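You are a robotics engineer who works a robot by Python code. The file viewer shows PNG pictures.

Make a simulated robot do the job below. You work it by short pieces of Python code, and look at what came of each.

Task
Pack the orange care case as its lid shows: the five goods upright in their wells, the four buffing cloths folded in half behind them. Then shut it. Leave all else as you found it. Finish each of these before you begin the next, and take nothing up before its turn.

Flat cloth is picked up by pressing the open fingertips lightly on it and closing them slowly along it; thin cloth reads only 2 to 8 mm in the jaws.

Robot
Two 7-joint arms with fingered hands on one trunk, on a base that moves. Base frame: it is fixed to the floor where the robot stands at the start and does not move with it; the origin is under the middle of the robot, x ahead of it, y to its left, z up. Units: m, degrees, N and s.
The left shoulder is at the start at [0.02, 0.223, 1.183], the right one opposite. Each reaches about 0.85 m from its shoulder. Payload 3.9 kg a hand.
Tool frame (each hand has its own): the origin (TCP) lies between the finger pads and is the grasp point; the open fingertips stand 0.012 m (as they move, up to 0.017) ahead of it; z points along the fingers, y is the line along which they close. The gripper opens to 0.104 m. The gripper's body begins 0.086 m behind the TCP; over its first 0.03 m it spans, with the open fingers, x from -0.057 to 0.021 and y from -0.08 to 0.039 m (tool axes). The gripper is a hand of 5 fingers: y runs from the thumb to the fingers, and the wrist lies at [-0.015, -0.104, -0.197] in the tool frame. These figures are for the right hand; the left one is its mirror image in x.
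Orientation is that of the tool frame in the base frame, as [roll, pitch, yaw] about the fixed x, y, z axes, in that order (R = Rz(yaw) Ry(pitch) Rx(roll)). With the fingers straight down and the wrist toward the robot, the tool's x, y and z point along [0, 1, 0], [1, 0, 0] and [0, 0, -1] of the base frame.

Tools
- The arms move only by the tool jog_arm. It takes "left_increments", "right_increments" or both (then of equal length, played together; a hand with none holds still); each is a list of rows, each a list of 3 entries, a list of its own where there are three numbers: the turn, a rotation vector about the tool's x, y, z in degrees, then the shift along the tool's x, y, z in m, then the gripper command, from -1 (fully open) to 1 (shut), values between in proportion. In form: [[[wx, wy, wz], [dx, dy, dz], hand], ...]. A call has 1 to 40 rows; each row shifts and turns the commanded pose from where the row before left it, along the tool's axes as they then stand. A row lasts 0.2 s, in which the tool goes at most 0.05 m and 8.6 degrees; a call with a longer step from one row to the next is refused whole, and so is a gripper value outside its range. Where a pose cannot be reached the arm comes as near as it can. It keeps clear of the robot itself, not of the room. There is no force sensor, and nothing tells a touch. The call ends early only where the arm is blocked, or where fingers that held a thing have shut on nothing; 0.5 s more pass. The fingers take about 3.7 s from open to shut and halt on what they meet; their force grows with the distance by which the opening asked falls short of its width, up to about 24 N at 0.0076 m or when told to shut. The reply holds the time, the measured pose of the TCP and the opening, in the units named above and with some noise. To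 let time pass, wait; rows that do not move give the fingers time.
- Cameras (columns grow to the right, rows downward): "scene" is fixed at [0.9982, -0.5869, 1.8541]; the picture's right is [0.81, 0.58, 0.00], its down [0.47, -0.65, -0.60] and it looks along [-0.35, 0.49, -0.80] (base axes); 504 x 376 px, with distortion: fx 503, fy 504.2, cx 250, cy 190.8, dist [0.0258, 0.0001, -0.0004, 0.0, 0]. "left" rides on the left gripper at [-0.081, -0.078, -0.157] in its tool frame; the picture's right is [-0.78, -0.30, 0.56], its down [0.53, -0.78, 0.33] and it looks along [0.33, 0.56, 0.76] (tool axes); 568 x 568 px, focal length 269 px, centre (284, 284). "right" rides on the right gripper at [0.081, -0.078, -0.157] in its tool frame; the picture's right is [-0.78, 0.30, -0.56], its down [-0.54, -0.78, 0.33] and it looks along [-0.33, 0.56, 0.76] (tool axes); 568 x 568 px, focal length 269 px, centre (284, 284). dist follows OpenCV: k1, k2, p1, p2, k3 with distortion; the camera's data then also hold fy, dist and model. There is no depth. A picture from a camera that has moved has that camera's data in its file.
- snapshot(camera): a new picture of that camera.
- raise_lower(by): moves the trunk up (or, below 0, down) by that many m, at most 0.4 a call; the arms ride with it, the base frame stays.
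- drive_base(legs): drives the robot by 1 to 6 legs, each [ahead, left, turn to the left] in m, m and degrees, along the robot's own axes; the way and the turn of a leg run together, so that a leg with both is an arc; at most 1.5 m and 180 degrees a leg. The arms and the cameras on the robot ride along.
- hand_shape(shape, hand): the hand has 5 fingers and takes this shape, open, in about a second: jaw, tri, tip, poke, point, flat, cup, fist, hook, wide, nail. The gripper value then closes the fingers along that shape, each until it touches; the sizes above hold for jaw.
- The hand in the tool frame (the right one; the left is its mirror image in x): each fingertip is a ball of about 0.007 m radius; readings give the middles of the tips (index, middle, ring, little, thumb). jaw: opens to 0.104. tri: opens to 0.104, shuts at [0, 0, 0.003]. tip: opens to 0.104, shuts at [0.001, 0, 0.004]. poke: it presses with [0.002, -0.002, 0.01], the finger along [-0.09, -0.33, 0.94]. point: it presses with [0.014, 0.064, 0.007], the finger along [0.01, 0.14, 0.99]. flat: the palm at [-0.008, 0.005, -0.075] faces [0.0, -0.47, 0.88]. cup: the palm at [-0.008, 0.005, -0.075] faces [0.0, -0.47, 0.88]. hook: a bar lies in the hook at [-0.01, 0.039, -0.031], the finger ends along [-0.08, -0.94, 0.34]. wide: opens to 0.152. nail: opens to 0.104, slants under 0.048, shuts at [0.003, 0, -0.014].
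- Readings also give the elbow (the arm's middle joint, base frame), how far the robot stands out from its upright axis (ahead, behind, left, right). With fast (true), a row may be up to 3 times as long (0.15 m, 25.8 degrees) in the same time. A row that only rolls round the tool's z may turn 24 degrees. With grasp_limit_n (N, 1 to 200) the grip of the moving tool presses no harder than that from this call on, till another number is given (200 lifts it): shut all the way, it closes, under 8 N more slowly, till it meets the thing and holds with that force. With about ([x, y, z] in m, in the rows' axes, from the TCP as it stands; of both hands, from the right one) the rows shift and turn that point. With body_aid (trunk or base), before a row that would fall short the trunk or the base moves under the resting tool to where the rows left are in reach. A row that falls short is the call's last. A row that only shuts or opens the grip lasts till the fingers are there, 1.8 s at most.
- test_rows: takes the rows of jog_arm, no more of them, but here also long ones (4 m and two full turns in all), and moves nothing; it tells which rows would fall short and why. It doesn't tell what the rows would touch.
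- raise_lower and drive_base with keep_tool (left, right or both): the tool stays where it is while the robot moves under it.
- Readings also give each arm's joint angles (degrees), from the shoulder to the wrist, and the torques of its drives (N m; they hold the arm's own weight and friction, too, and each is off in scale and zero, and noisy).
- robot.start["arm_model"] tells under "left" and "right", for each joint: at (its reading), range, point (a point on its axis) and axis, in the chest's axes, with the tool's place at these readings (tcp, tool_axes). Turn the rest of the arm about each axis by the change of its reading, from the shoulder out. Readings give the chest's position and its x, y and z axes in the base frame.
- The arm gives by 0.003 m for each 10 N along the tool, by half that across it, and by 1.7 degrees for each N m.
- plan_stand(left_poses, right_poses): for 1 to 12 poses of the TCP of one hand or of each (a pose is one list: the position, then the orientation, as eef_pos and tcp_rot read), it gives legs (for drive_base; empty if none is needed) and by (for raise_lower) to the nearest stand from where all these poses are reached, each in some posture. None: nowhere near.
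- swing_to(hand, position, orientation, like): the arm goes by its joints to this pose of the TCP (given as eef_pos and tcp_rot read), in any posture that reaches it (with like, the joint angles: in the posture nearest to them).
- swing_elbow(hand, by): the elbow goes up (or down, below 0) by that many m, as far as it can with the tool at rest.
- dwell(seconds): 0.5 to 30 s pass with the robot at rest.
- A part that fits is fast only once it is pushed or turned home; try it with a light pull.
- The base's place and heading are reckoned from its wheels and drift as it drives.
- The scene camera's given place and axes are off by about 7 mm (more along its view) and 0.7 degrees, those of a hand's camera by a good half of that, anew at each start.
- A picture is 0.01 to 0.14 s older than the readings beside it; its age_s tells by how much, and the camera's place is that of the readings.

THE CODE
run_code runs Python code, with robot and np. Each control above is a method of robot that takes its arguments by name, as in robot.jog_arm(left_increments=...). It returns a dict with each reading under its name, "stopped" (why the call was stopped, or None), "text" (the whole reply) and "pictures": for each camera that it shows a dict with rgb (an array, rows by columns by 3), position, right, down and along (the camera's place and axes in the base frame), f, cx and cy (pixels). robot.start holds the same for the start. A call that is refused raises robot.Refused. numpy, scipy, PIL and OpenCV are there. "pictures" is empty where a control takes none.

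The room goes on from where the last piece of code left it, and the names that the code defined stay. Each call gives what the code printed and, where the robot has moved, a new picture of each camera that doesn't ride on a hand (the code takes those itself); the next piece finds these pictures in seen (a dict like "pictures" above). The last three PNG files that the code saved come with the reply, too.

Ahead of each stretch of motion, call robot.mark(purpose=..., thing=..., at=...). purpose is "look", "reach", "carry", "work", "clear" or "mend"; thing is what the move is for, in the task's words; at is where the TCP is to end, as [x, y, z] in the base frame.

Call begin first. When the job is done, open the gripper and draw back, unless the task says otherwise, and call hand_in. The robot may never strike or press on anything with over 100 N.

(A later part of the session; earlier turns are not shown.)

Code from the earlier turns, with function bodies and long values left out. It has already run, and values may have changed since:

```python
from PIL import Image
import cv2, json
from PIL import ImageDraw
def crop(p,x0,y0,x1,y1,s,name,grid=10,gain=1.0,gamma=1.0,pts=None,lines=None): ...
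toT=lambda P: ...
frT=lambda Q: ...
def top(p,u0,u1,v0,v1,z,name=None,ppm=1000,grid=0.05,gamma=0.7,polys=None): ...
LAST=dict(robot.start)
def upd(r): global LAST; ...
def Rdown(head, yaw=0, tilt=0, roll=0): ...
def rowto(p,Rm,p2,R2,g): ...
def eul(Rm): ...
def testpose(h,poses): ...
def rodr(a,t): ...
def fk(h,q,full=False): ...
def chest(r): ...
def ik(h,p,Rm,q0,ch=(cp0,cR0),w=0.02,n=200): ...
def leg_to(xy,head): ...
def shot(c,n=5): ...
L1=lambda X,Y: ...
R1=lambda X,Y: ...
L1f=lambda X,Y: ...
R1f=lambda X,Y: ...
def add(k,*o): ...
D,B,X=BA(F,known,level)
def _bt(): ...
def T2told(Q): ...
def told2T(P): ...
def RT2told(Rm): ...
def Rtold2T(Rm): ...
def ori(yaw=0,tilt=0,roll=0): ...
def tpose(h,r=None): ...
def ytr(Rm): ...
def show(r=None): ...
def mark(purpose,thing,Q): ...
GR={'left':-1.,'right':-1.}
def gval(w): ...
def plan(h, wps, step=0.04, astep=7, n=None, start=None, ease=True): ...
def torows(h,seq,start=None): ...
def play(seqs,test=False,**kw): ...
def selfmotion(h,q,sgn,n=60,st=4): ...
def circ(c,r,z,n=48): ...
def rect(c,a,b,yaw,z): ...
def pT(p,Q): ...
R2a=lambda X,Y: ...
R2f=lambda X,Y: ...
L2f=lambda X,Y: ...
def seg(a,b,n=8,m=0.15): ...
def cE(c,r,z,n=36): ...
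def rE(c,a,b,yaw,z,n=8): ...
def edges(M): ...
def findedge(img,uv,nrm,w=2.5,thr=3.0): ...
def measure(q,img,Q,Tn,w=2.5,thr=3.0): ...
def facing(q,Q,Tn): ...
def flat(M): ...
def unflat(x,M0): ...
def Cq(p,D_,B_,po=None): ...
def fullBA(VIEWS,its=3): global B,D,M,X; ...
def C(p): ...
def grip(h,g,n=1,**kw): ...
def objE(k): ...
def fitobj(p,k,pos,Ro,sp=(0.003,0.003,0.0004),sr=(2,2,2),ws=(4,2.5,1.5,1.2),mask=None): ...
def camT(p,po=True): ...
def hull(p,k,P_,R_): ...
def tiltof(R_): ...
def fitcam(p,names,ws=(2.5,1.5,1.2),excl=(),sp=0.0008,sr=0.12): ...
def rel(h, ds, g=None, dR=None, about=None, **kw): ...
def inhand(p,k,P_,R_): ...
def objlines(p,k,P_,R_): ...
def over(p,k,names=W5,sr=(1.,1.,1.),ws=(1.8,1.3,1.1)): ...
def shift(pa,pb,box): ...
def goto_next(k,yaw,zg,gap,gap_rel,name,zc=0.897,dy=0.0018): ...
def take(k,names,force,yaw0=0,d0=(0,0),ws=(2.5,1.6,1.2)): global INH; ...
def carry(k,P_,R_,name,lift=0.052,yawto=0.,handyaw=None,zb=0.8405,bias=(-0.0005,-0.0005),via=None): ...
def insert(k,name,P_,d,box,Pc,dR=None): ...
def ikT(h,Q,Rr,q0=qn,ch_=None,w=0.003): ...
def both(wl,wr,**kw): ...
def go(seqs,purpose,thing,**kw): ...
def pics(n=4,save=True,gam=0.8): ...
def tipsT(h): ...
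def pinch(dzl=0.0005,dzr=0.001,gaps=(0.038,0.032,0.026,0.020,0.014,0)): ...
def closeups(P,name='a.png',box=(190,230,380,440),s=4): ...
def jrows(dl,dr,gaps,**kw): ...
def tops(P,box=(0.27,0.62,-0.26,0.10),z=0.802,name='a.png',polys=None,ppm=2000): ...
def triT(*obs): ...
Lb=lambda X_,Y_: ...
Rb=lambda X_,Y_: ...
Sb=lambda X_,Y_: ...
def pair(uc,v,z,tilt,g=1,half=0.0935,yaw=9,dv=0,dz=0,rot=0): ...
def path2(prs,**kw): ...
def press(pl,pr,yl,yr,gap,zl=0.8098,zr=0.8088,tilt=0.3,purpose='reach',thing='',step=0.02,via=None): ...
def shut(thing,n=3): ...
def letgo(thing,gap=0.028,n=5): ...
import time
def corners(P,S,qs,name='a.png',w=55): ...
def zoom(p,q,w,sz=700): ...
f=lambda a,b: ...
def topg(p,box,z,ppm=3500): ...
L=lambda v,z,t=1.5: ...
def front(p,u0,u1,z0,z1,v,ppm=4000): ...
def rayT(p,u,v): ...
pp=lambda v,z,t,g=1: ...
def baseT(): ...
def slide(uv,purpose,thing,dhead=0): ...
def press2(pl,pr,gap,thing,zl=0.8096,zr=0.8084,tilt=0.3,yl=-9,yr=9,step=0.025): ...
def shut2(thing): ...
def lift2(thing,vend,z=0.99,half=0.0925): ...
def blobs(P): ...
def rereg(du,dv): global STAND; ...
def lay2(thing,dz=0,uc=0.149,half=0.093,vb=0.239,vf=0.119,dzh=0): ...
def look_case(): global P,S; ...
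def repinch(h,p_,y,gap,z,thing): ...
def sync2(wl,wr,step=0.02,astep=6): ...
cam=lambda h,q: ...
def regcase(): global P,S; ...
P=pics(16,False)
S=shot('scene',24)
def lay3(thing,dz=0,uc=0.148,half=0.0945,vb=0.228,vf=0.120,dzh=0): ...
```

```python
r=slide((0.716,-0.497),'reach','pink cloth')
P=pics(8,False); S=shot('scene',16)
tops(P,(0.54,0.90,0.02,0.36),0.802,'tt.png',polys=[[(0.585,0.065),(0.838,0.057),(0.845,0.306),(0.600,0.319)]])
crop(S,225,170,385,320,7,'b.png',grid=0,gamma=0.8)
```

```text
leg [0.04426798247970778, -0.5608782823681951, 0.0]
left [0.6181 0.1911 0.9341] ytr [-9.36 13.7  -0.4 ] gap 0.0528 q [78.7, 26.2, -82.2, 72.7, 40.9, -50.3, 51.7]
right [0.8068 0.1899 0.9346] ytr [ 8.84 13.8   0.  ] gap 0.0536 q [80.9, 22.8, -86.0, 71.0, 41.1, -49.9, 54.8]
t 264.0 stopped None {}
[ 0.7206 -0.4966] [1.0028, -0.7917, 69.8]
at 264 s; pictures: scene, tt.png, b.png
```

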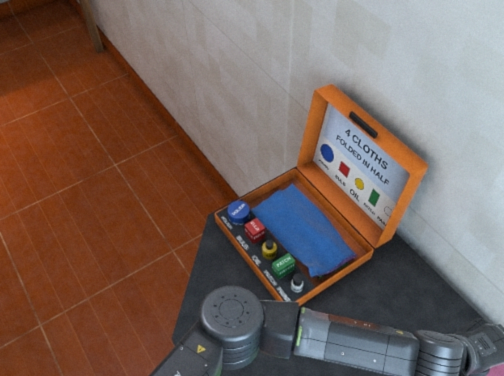

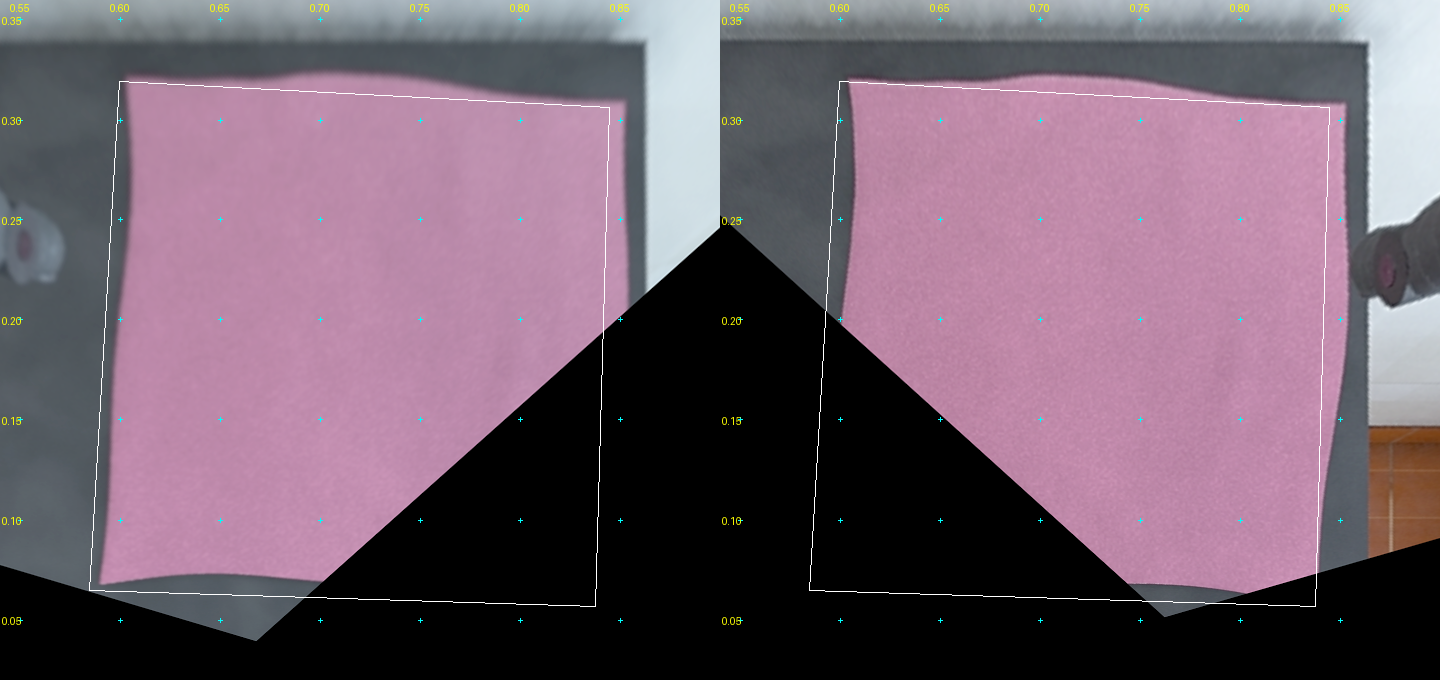

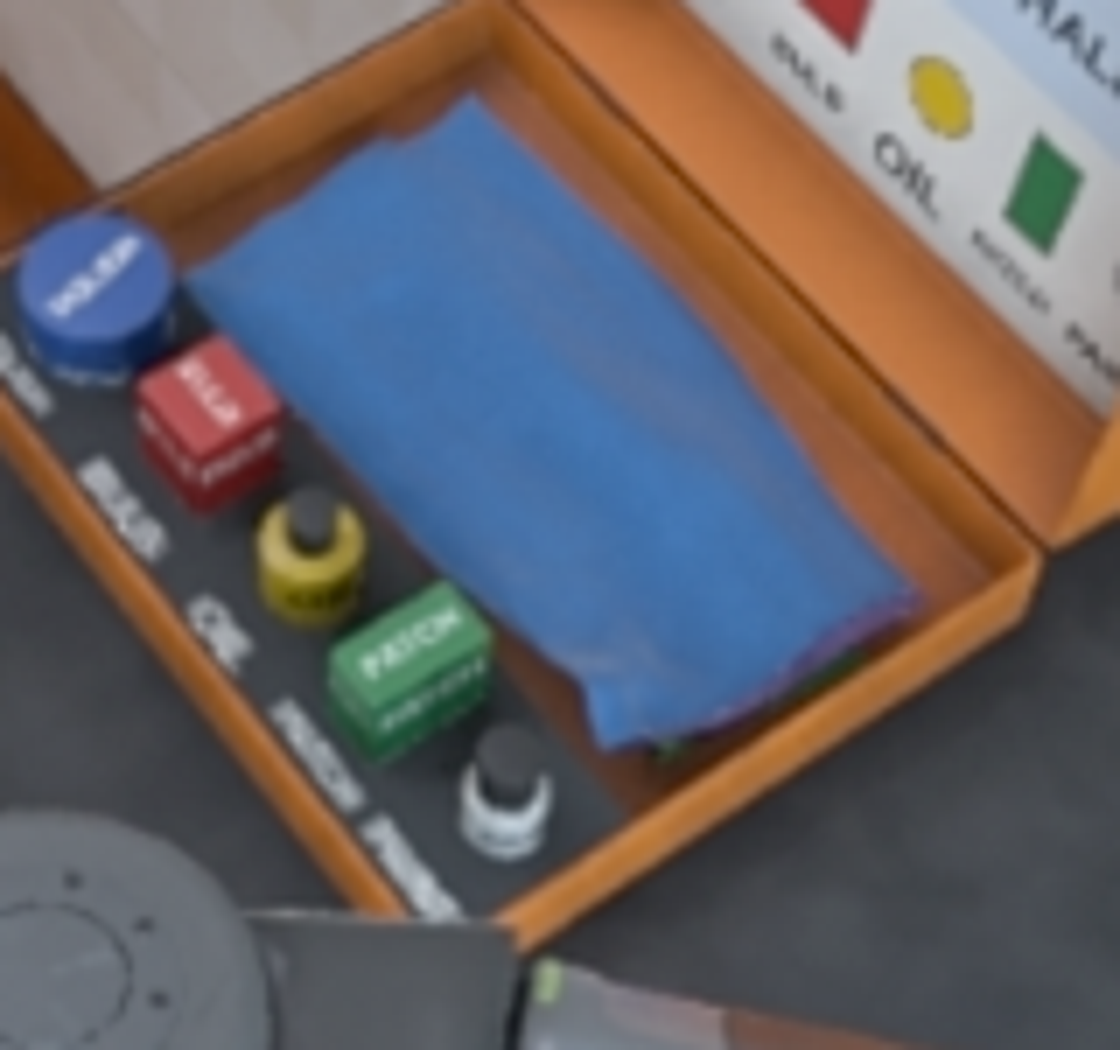

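```python
press2((0.633,0.1985),(0.820,0.1885),0.055,'pink cloth',zl=0.8084,zr=0.8072,yl=-12,yr=6)
shut2('pink cloth')
P=pics(8,False)
tops(P,(0.57,0.89,0.03,0.35),0.802,'tt.png',ppm=2200)
Image.fromarray(np.hstack([cv2.resize(P[h]['rgb'],(800,800),interpolation=cv2.INTER_CUBIC) for h in ['left','right']])).save('a.png')
```

```text
left [0.6351 0.1987 0.8116] ytr [-11.96   0.4    0.2 ] gap 0.0536 q [72.3, 10.0, -81.7, 40.3, 56.8, -43.8, 27.7]
right [0.8215 0.189  0.81  ] ytr [ 6.04  0.3  -0.  ] gap 0.0549 q [73.6, 11.7, -87.2, 45.0, 54.3, -45.1, 39.7]
t 266.5 stopped None {"left joints allow a turn about the tool's z of": [20.0, -40.0], "right joints allow a turn about the tool's z of": [40.0, -20.0]}
[15.65, 0.57, 4.01, 1.2, 0.05, 0.3, -0.37]
[16.78, -0.17, 4.02, 0.14, -0.05, 0.19, -0.03]
[[0.6484 0.2307 0.8086]
 [0.6317 0.2352 0.8078]
 [0.615  0.2393 0.812 ]
 [0.626  0.1642 0.8078]] [[0.8117 0.2231 0.8061]
 [0.8286 0.2233 0.8068]
 [0.8449 0.2261 0.8097]
 [0.826  0.1536 0.8066]]
left [0.6347 0.199  0.8109] ytr [-11.96   0.6    0.3 ] gap 0.0018 q [72.2, 10.2, -81.8, 40.5, 56.5, -43.6, 28.0]
right [0.8223 0.1887 0.8086] ytr [ 5.94  0.5  -0.1 ] gap 0.0032 q [73.4, 11.9, -87.3, 45.3, 53.9, -44.9, 40.2]
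t 269.7 stopped None {"left joints allow a turn about the tool's z of": [20.0, -40.0], "right joints allow a turn about the tool's z of": [40.0, -20.0]}
at 270 s; pictures: scene, tt.png, a.png
```

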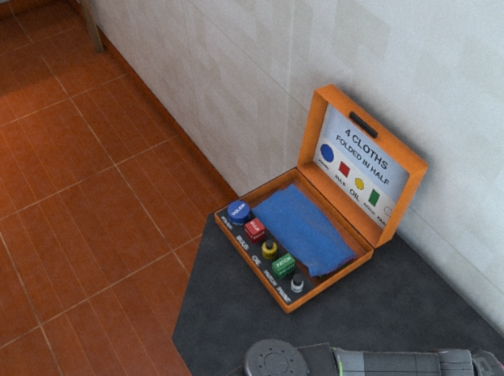

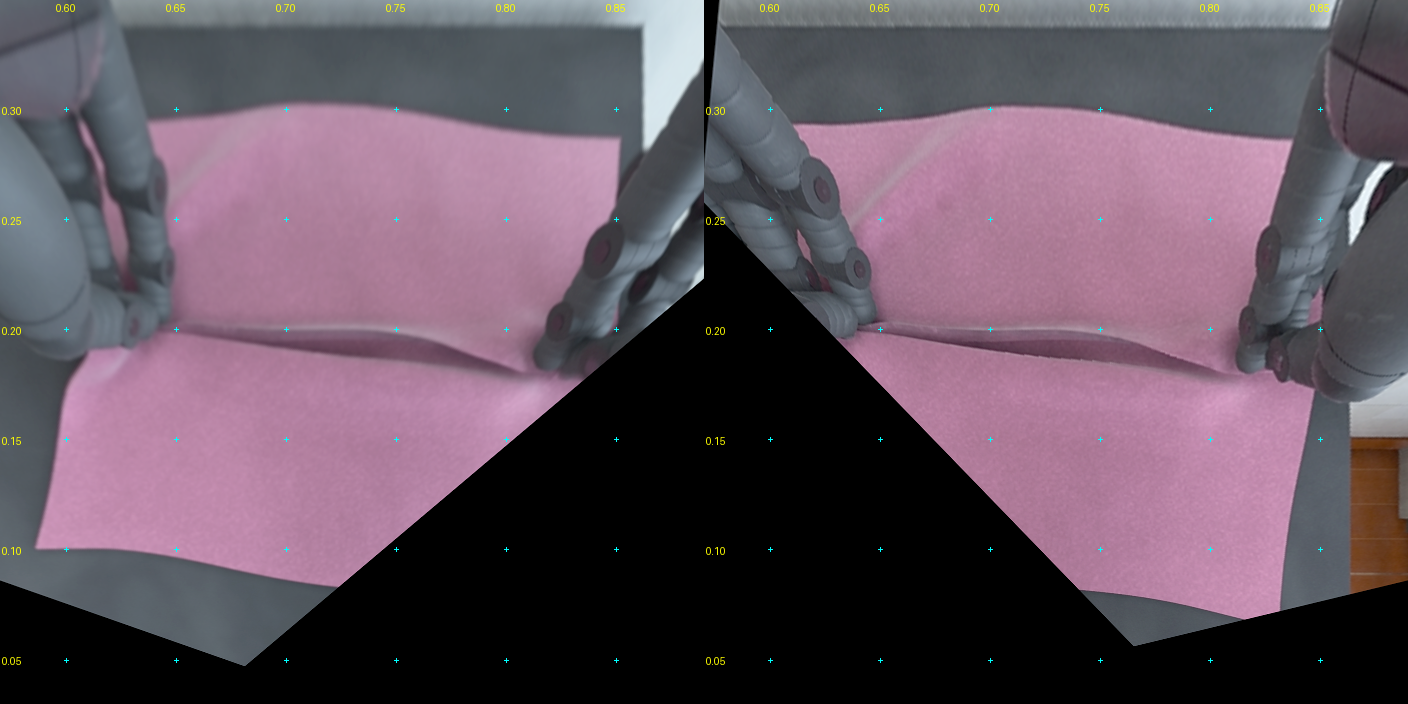

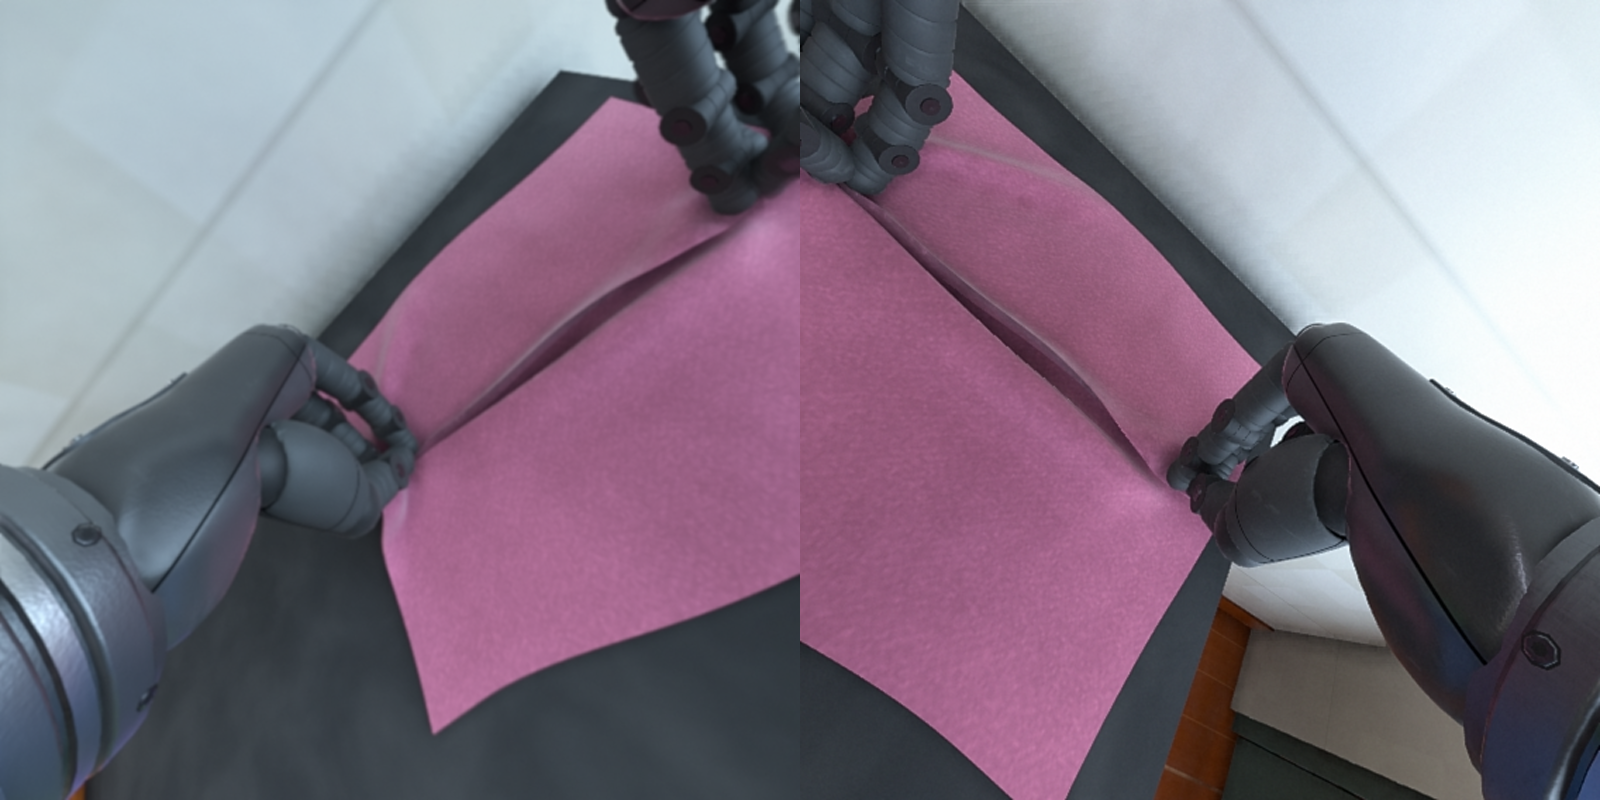

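```python
wl=[([0.635,0.1985,0.822],ori(-12,1),1),([0.6365,0.197,0.845],ori(-11.5,3),1)]
wr=[([0.822,0.1885,0.820],ori(6,1),1),([0.8205,0.189,0.844],ori(6.5,3),1)]
go(sync2(wl,wr,step=0.012),'carry','pink cloth')
P=pics(10,False)
def zc(p,q,w,sz=600):
    x,y=np.ravel(pT(p,q)).astype(int)
    a=np.array(Image.fromarray(p['rgb']).crop((x-w,y-w,x+w,y+w)).resize((sz,sz),Image.BICUBIC)).astype(float)
    return (np.clip(a/190.,0,1)**0.8*255).astype(np.uint8)
Image.fromarray(np.vstack([np.hstack([zc(P[c],tpose(h)[0],55) for h in ['left','right']]) for c in ['left','right']])).save('tt.png')
Image.fromarray(np.hstack([cv2.resize(P[h]['rgb'],(800,800),interpolation=cv2.INTER_CUBIC) for h in ['left','right']])).save('a.png')
```

```text
left [0.6358 0.1967 0.8426] ytr [-11.46   2.7   -0.1 ] gap 0.0 q [75.0, 14.7, -84.5, 50.3, 54.4, -45.6, 35.7]
right [0.8201 0.189  0.8428] ytr [6.44 2.8  0.2 ] gap 0.0018 q [75.7, 15.6, -86.9, 53.5, 51.2, -47.5, 44.2]
t 271.4 stopped None {"left joints allow a turn about the tool's z of": [30.0, -50.0], "right joints allow a turn about the tool's z of": [50.0, -40.0]}
at 272 s; pictures: scene, tt.png, a.png
```

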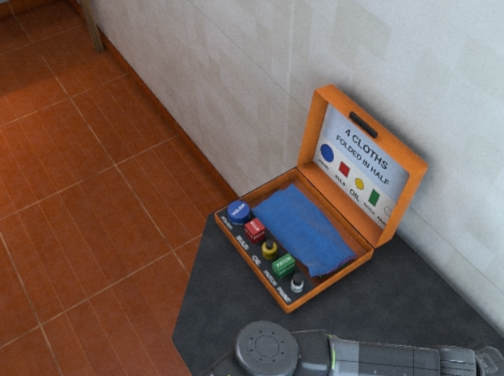

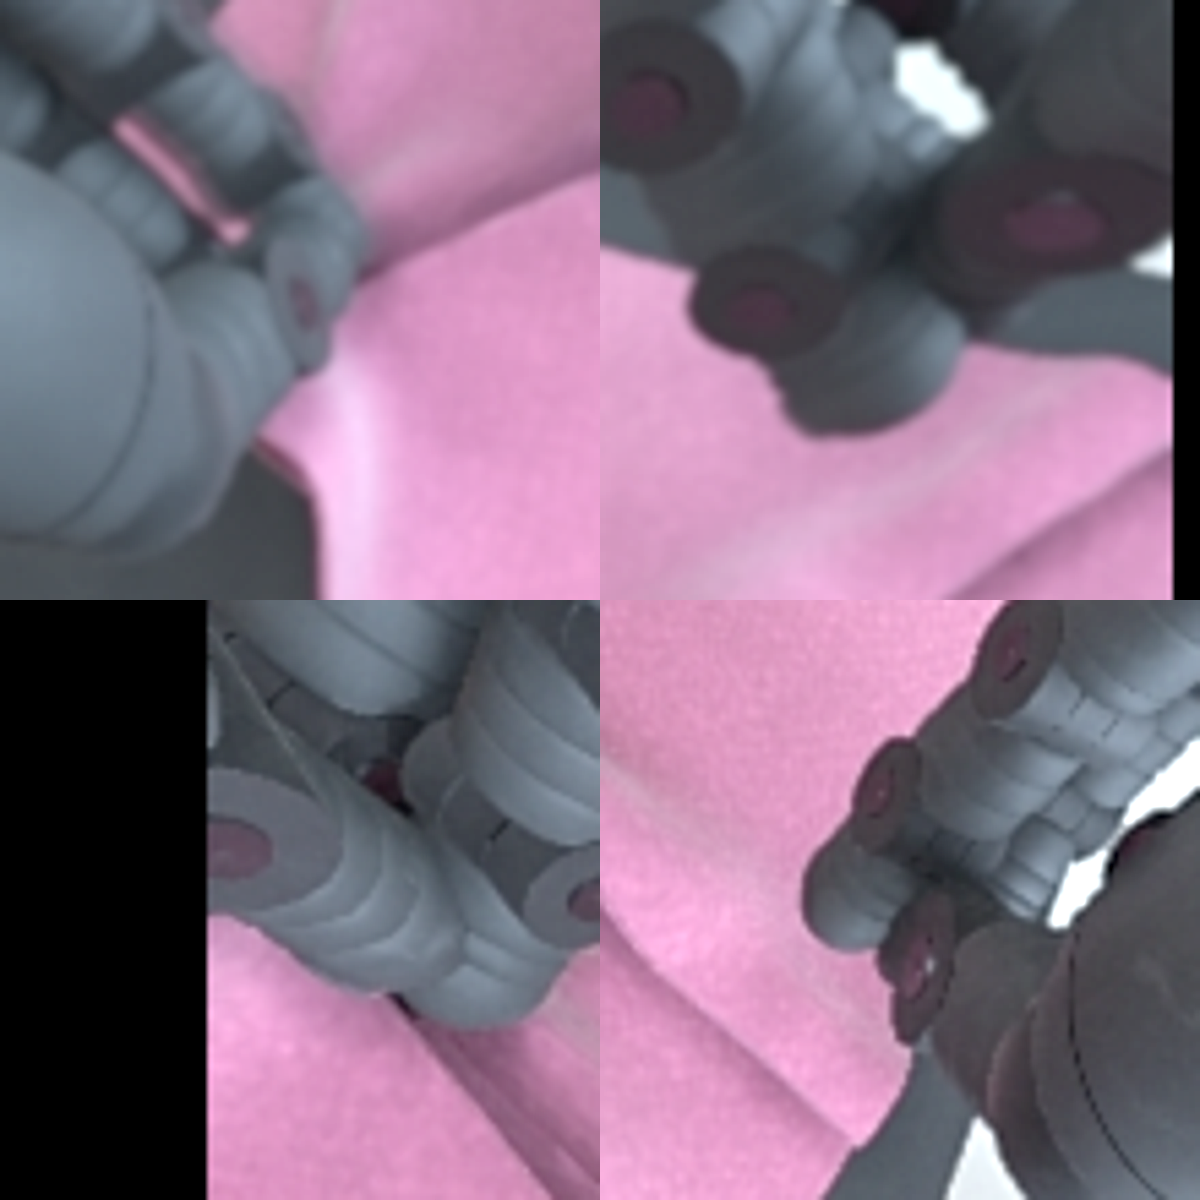

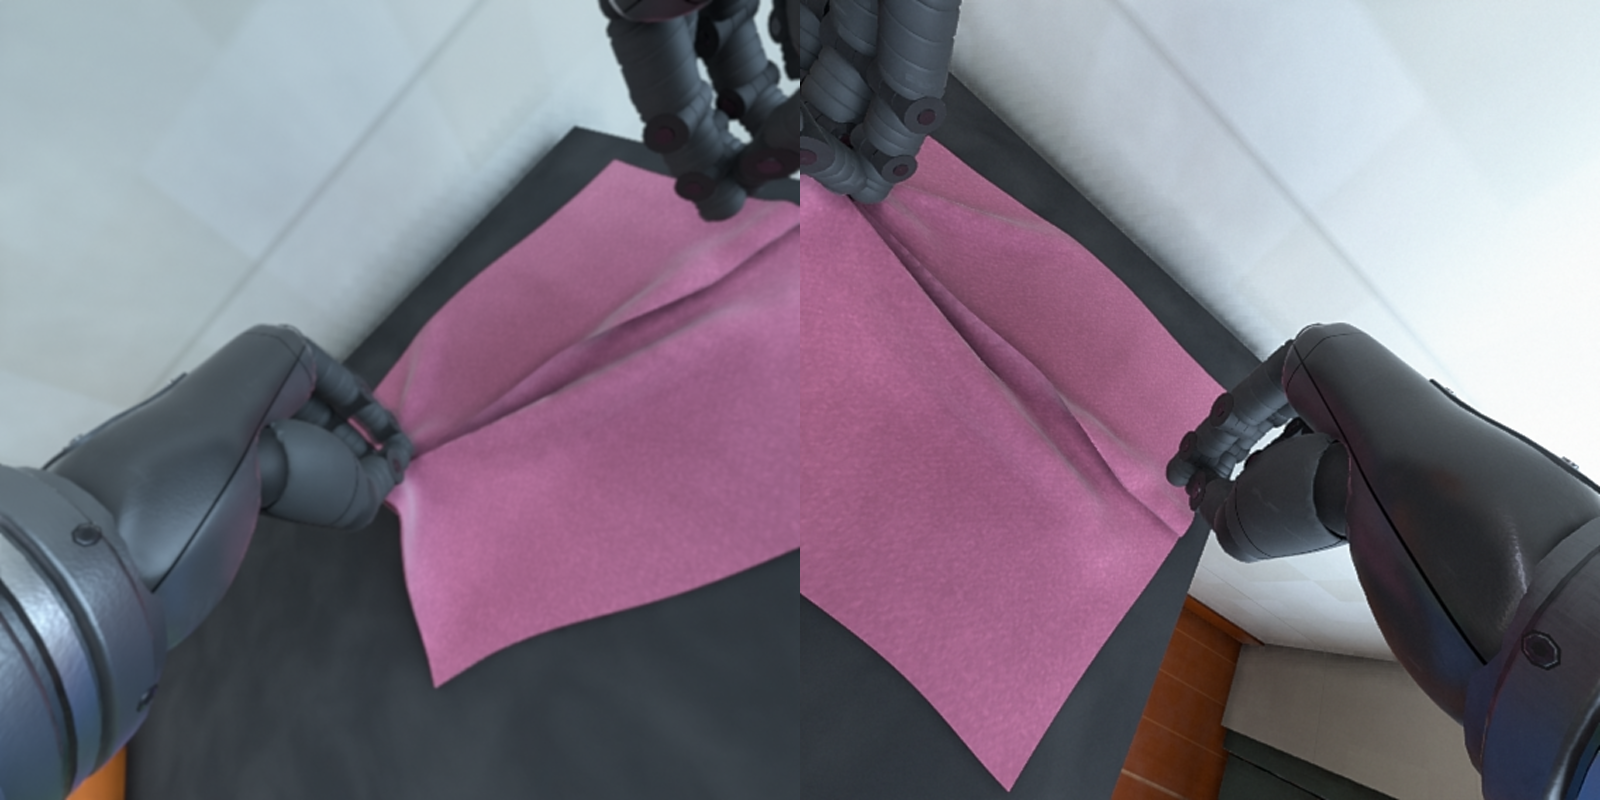

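```python
tops(P,(0.57,0.89,0.03,0.35),0.803,'tt.png',ppm=2200)
for h in ['left','right']: print(np.array(LAST[h+'_fingertips']))
```

```text
[[-0.0017  0.0096  0.0045]
 [ 0.0103 -0.0072  0.0014]
 [ 0.0275  0.0002  0.001 ]
 [ 0.0412  0.002  -0.0117]
 [-0.0007  0.0035 -0.0032]]
[[ 0.007  -0.002   0.0022]
 [-0.0111  0.0068  0.003 ]
 [-0.0279  0.0037  0.    ]
 [-0.0422  0.0055 -0.0129]
 [-0.0044 -0.0019 -0.0011]]
at 272 s; pictures: tt.png
```

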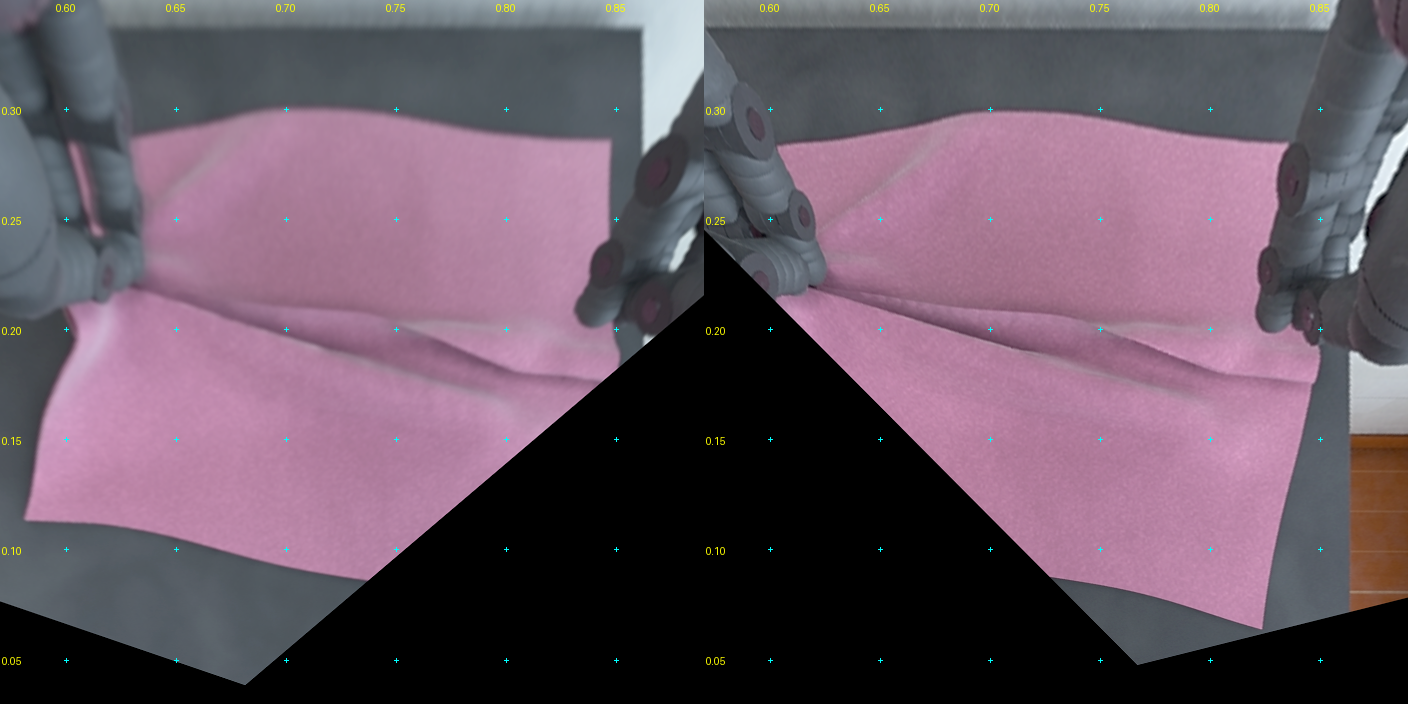

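```python
p_=(0.8155,0.176); y=6; g=gval(0.046)
sq=[(np.array([0.819,0.185,0.842]),ori(y,2),g),(np.array([0.817,0.179,0.839]),ori(y,1),g)]+[(np.array([*p_,0.836]),ori(y,0.5),g)]*4+[(np.array([*p_,zz]),ori(y,0.3),g) for zz in (0.829,0.821,0.815,0.811,0.8084)]
r=go({'right':sq},'mend','pink cloth')
mark('mend','pink cloth',tpose('right')[0]); r=upd(robot.jog_arm(right_increments=[[[0,0,0],[0,0,0],1]]*2)); GR['right']=1.; show()
for h in ['left','right']: print(np.array(LAST[h+'_fingertips']))
P=pics(8,False)
tops(P,(0.57,0.89,0.03,0.35),0.803,'tt.png',ppm=2200)
Image.fromarray(np.hstack([cv2.resize(P[h]['rgb'],(800,800),interpolation=cv2.INTER_CUBIC) for h in ['left','right']])).save('a.png')
```

```text
left [0.6359 0.1964 0.8427] ytr [-11.46   2.7   -0.1 ] gap 0.0 q [75.0, 14.6, -84.4, 50.1, 54.5, -45.6, 35.6]
right [0.815  0.1763 0.8102] ytr [ 6.04  0.4  -0.1 ] gap 0.0462 q [72.9, 13.8, -87.0, 51.2, 50.4, -47.3, 44.5]
t 274.3 stopped None {"right joints allow a turn about the tool's z of": [50.0, -40.0]}
left [0.6361 0.1963 0.8428] ytr [-11.46   2.7   -0.1 ] gap 0.0 q [75.0, 14.6, -84.4, 50.0, 54.5, -45.6, 35.6]
right [0.8157 0.1758 0.8093] ytr [ 5.94  0.5  -0.1 ] gap 0.0 q [72.8, 13.9, -87.0, 51.3, 50.2, -47.2, 44.7]
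t 277.2 stopped None {"right joints allow a turn about the tool's z of": [50.0, -40.0]}
[[-0.0022  0.0104  0.0035]
 [ 0.0103 -0.0072  0.0014]
 [ 0.0275  0.0002  0.001 ]
 [ 0.0412  0.002  -0.0117]
 [-0.0007  0.0035 -0.0032]]
[[ 0.0069  0.0002  0.003 ]
 [-0.0117 -0.0037  0.0022]
 [-0.0279 -0.0006  0.    ]
 [-0.0425  0.0022 -0.0118]
 [-0.0008 -0.004  -0.0009]]
at 277 s; pictures: scene, tt.png, a.png
```

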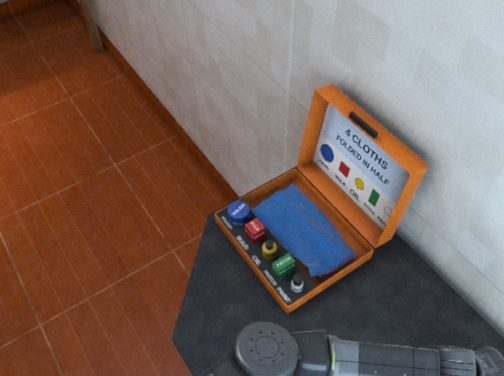

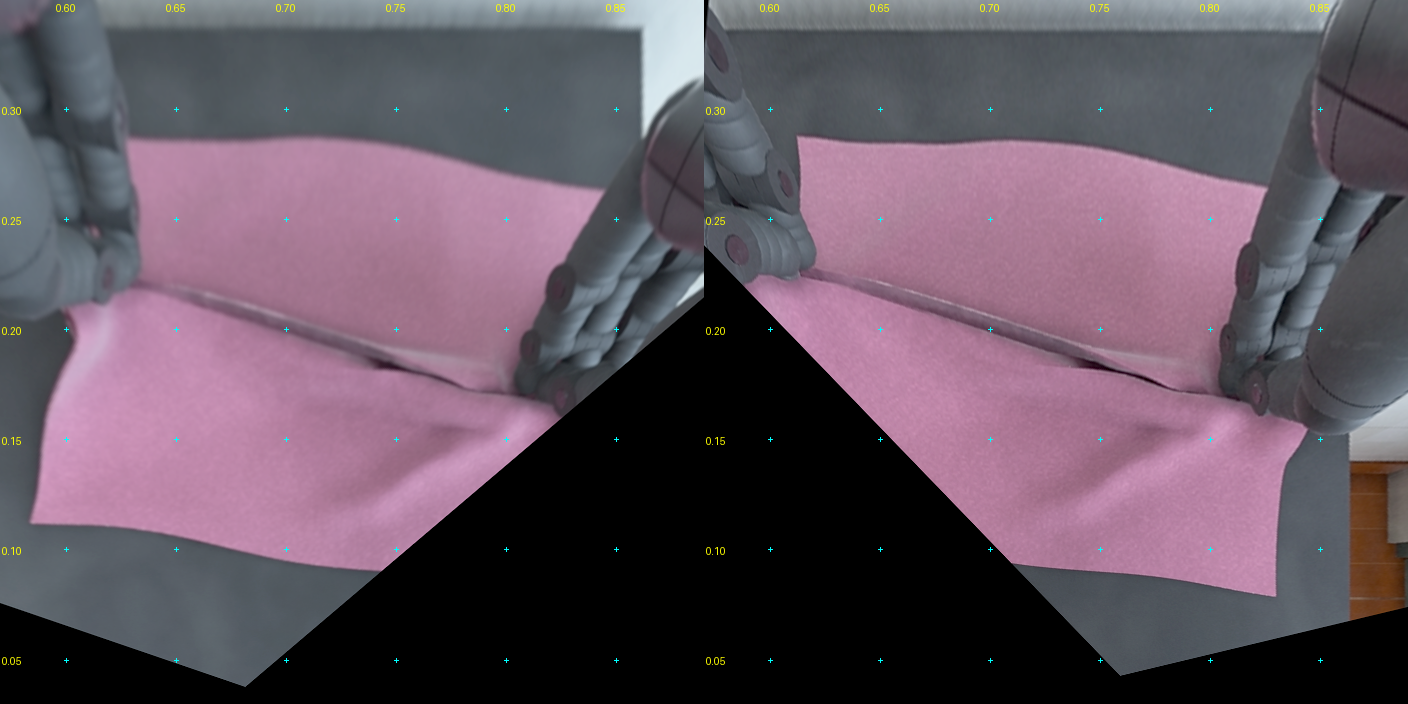

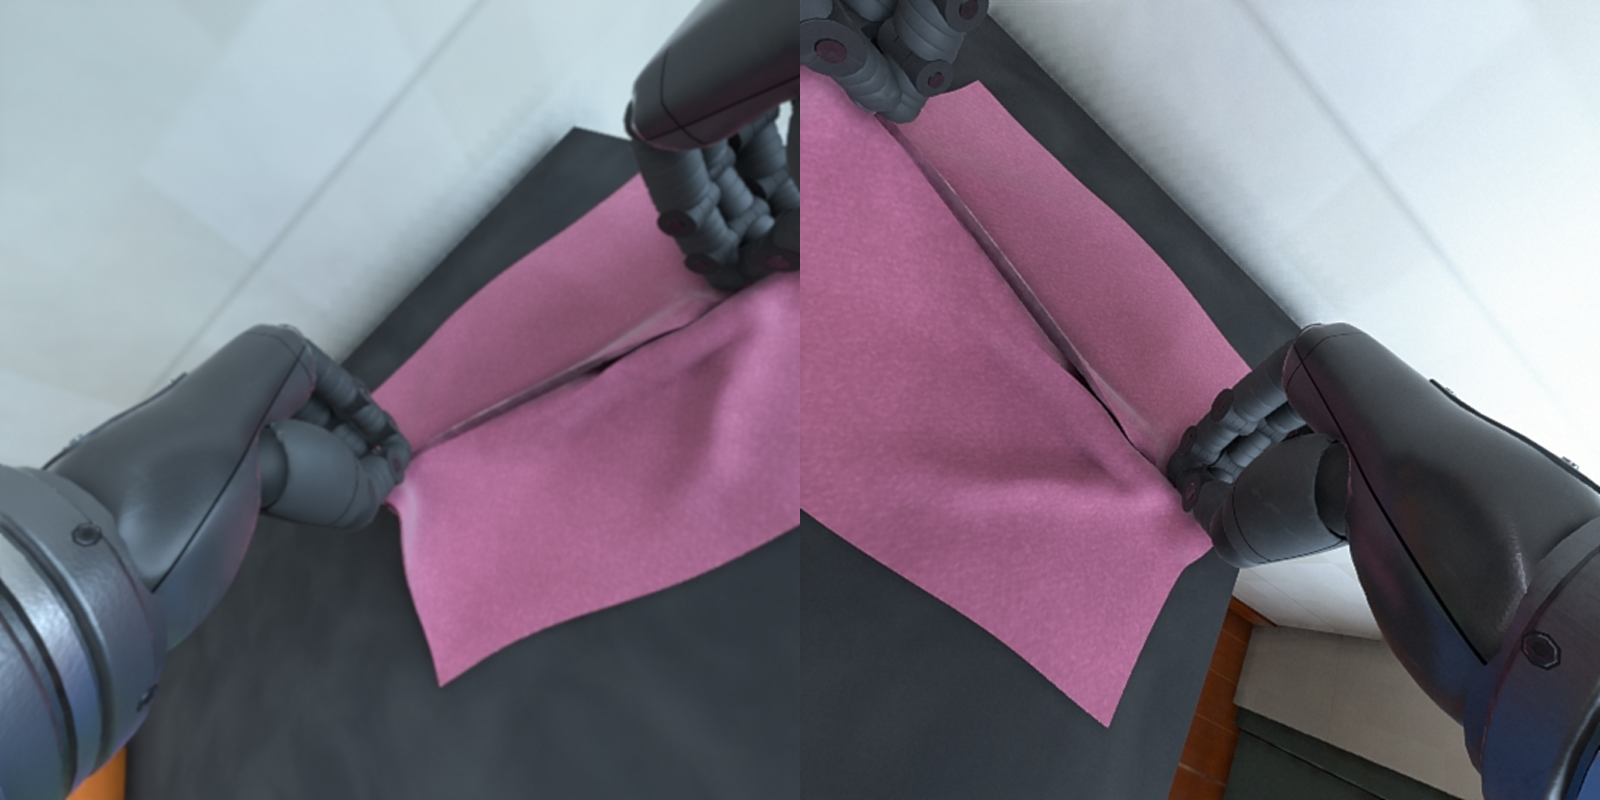

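```python
wl=[([0.636,0.196,0.845],ori(-11.5,3),1),([0.6365,0.192,0.868],ori(-11,5),1)]
wr=[([0.8157,0.176,0.825],ori(6,1.5),1),([0.819,0.183,0.867],ori(7,5),1)]
go(sync2(wl,wr,step=0.012),'carry','pink cloth')
P=pics(10,False)
for h in ['left','right']: print(np.array(LAST[h+'_fingertips']))
Image.fromarray(np.vstack([np.hstack([zc(P[c],tpose(h)[0],55) for h in ['left','right']]) for c in ['left','right']])).save('tt.png')
Image.fromarray(np.hstack([cv2.resize(P[h]['rgb'],(800,800),interpolation=cv2.INTER_CUBIC) for h in ['left','right']])).save('a.png')
```

```text
left [0.6361 0.1926 0.8682] ytr [-10.96   4.9    0.  ] gap 0.0 q [76.3, 17.9, -84.1, 57.7, 50.5, -48.0, 41.1]
right [0.8182 0.1835 0.8657] ytr [7.04 5.   0.2 ] gap 0.0018 q [77.2, 18.7, -87.1, 60.6, 48.4, -49.1, 48.2]
t 279.2 stopped None {"left joints allow a turn about the tool's z of": [50.0, -60.0], "right joints allow a turn about the tool's z of": [60.0, -60.0]}
[[-0.0022  0.0104  0.0035]
 [ 0.0103 -0.0072  0.0014]
 [ 0.0275  0.0002  0.001 ]
 [ 0.0412  0.002  -0.0117]
 [-0.0007  0.0035 -0.0032]]
[[ 0.0071  0.0006  0.0037]
 [-0.0111  0.0021  0.0043]
 [-0.0276  0.0036 -0.0001]
 [-0.0424  0.0061 -0.0122]
 [-0.0012 -0.0084 -0.0003]]
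at 279 s; pictures: scene, tt.png, a.png
```

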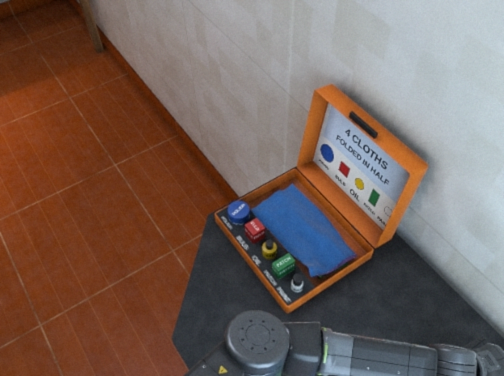

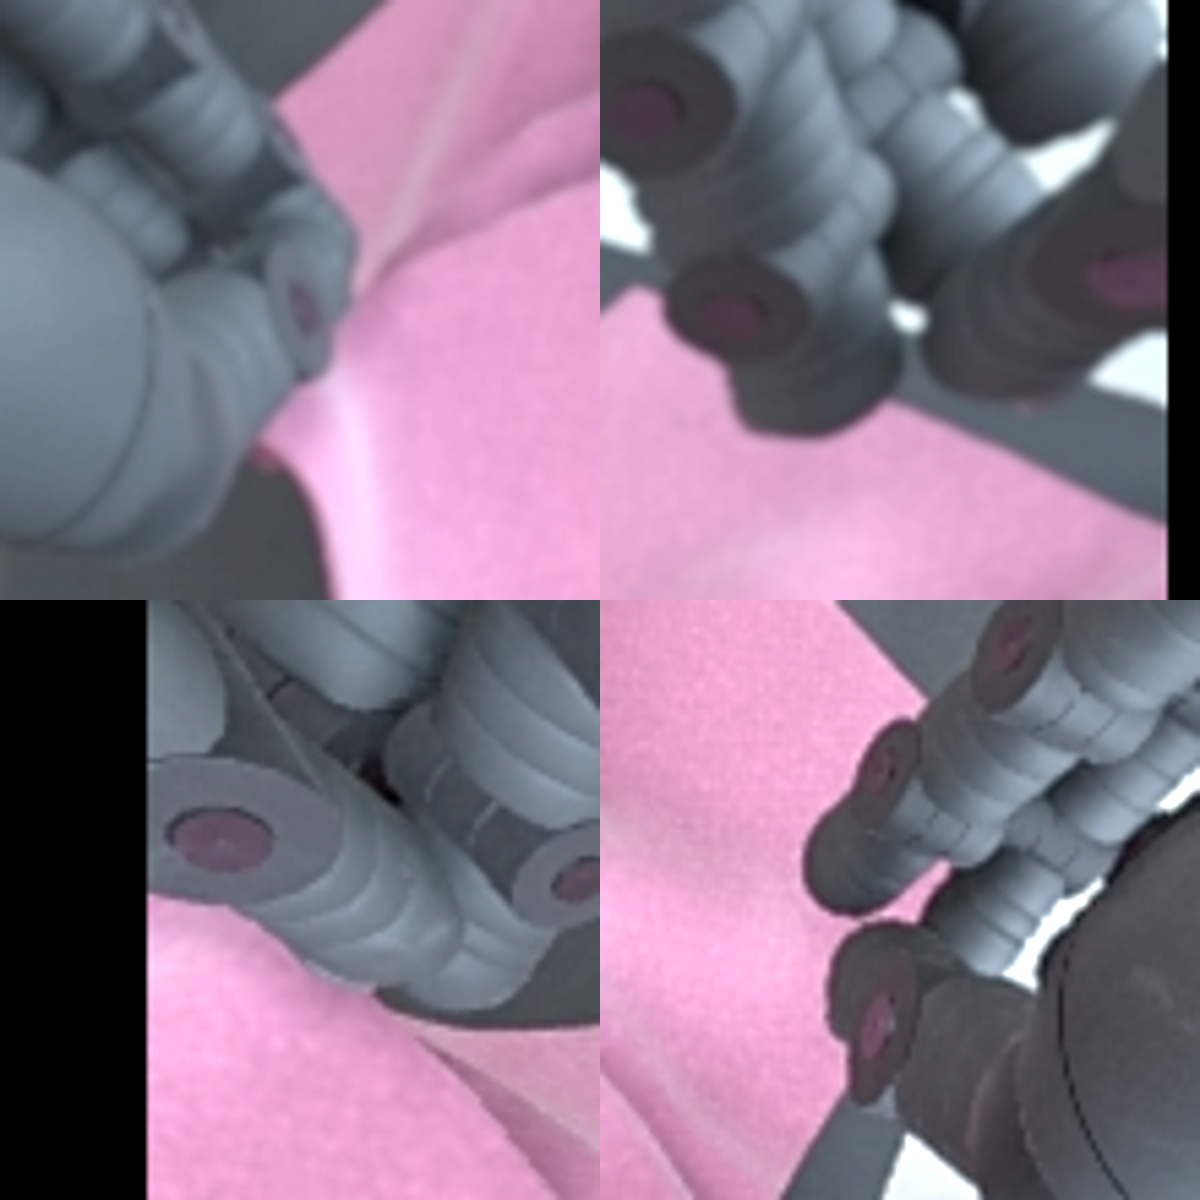

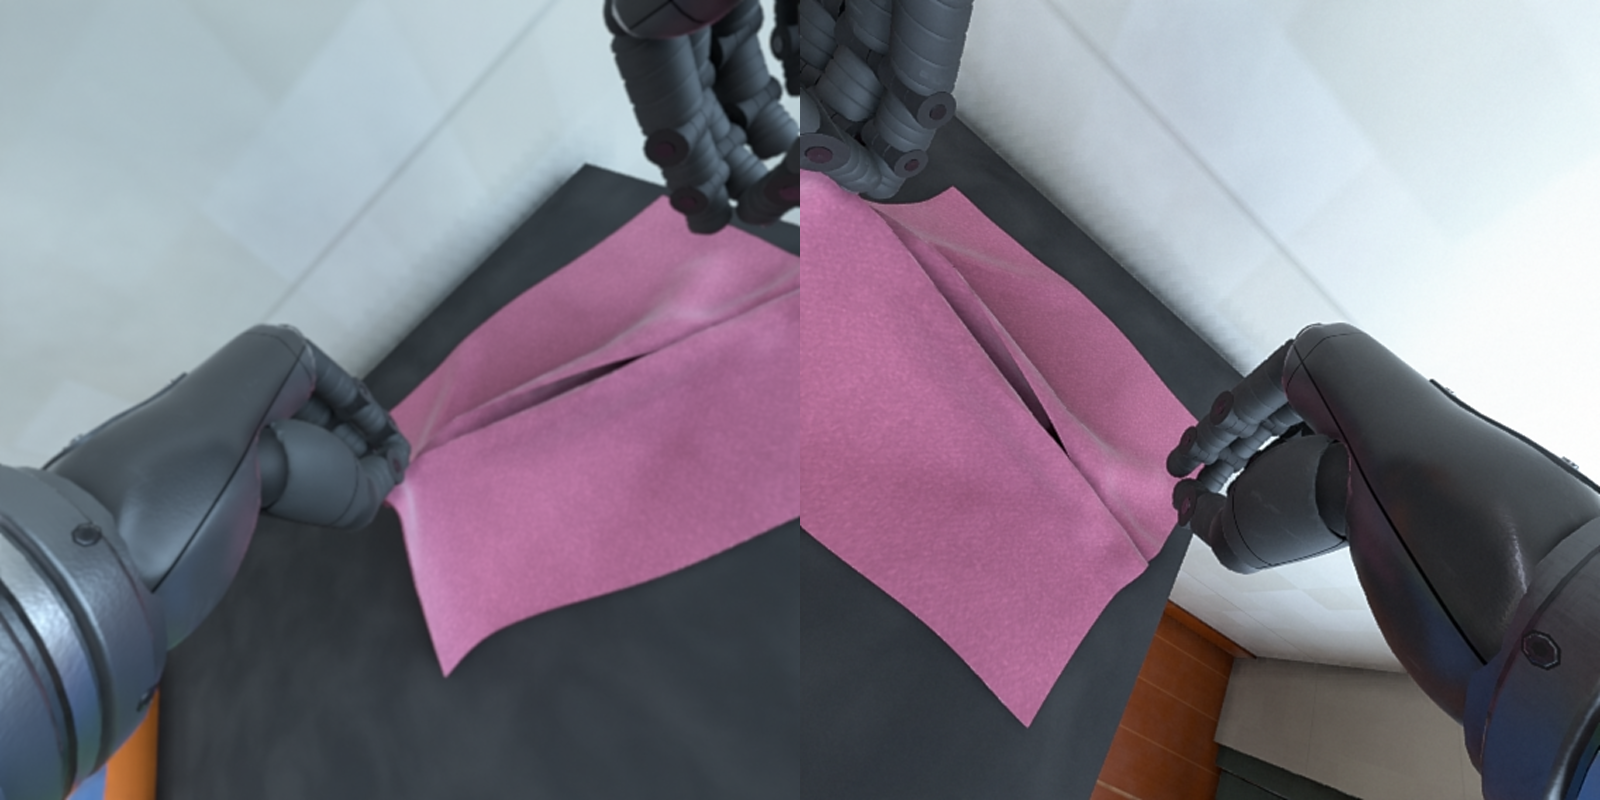

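```python
P=pics(20,False)
def topc(p,box,z,ppm,ch=0):
    a=top(p,*box,z,None,ppm).astype(float); m=(a[...,0]>a[...,1]*1.25)&(a[...,2]>a[...,1]*1.08)
    g=a.mean(2); lo,hi=np.percentile(g[m],[0.3,99.9]); o=(np.clip((g-lo)/(hi-lo),0,1)*255)
    o=np.where(m[...,None],o[...,None]*np.ones(3),a*0.6).astype(np.uint8)
    im=Image.fromarray(o); d=ImageDraw.Draw(im); u0,u1,v0,v1=box
    for u in np.arange(np.ceil(u0/.02)*.02,u1,.02):
        d.text(((u-u0)*ppm-10,2),f'{u:.2f}',fill='yellow')
        for v in np.arange(np.ceil(v0/.02)*.02,v1,.02):
            x,y=(u-u0)*ppm,(v1-v)*ppm; d.line([x-2,y,x+2,y],fill='cyan'); d.line([x,y-2,x,y+2],fill='cyan')
    for v in np.arange(np.ceil(v0/.02)*.02,v1,.02): d.text((2,(v1-v)*ppm-5),f'{v:.2f}',fill='yellow')
    return np.array(im)
bx=(0.68,0.88,0.06,0.30)
Image.fromarray(np.hstack([topc(P[h],bx,0.806,4000) for h in ['left','right']])).save('tt.png')
crop(P['right'],130,250,310,450,6,'a.png',grid=10,gamma=1.2,gain=1.35)
```

```text
at 279 s; pictures: tt.png, a.png
```

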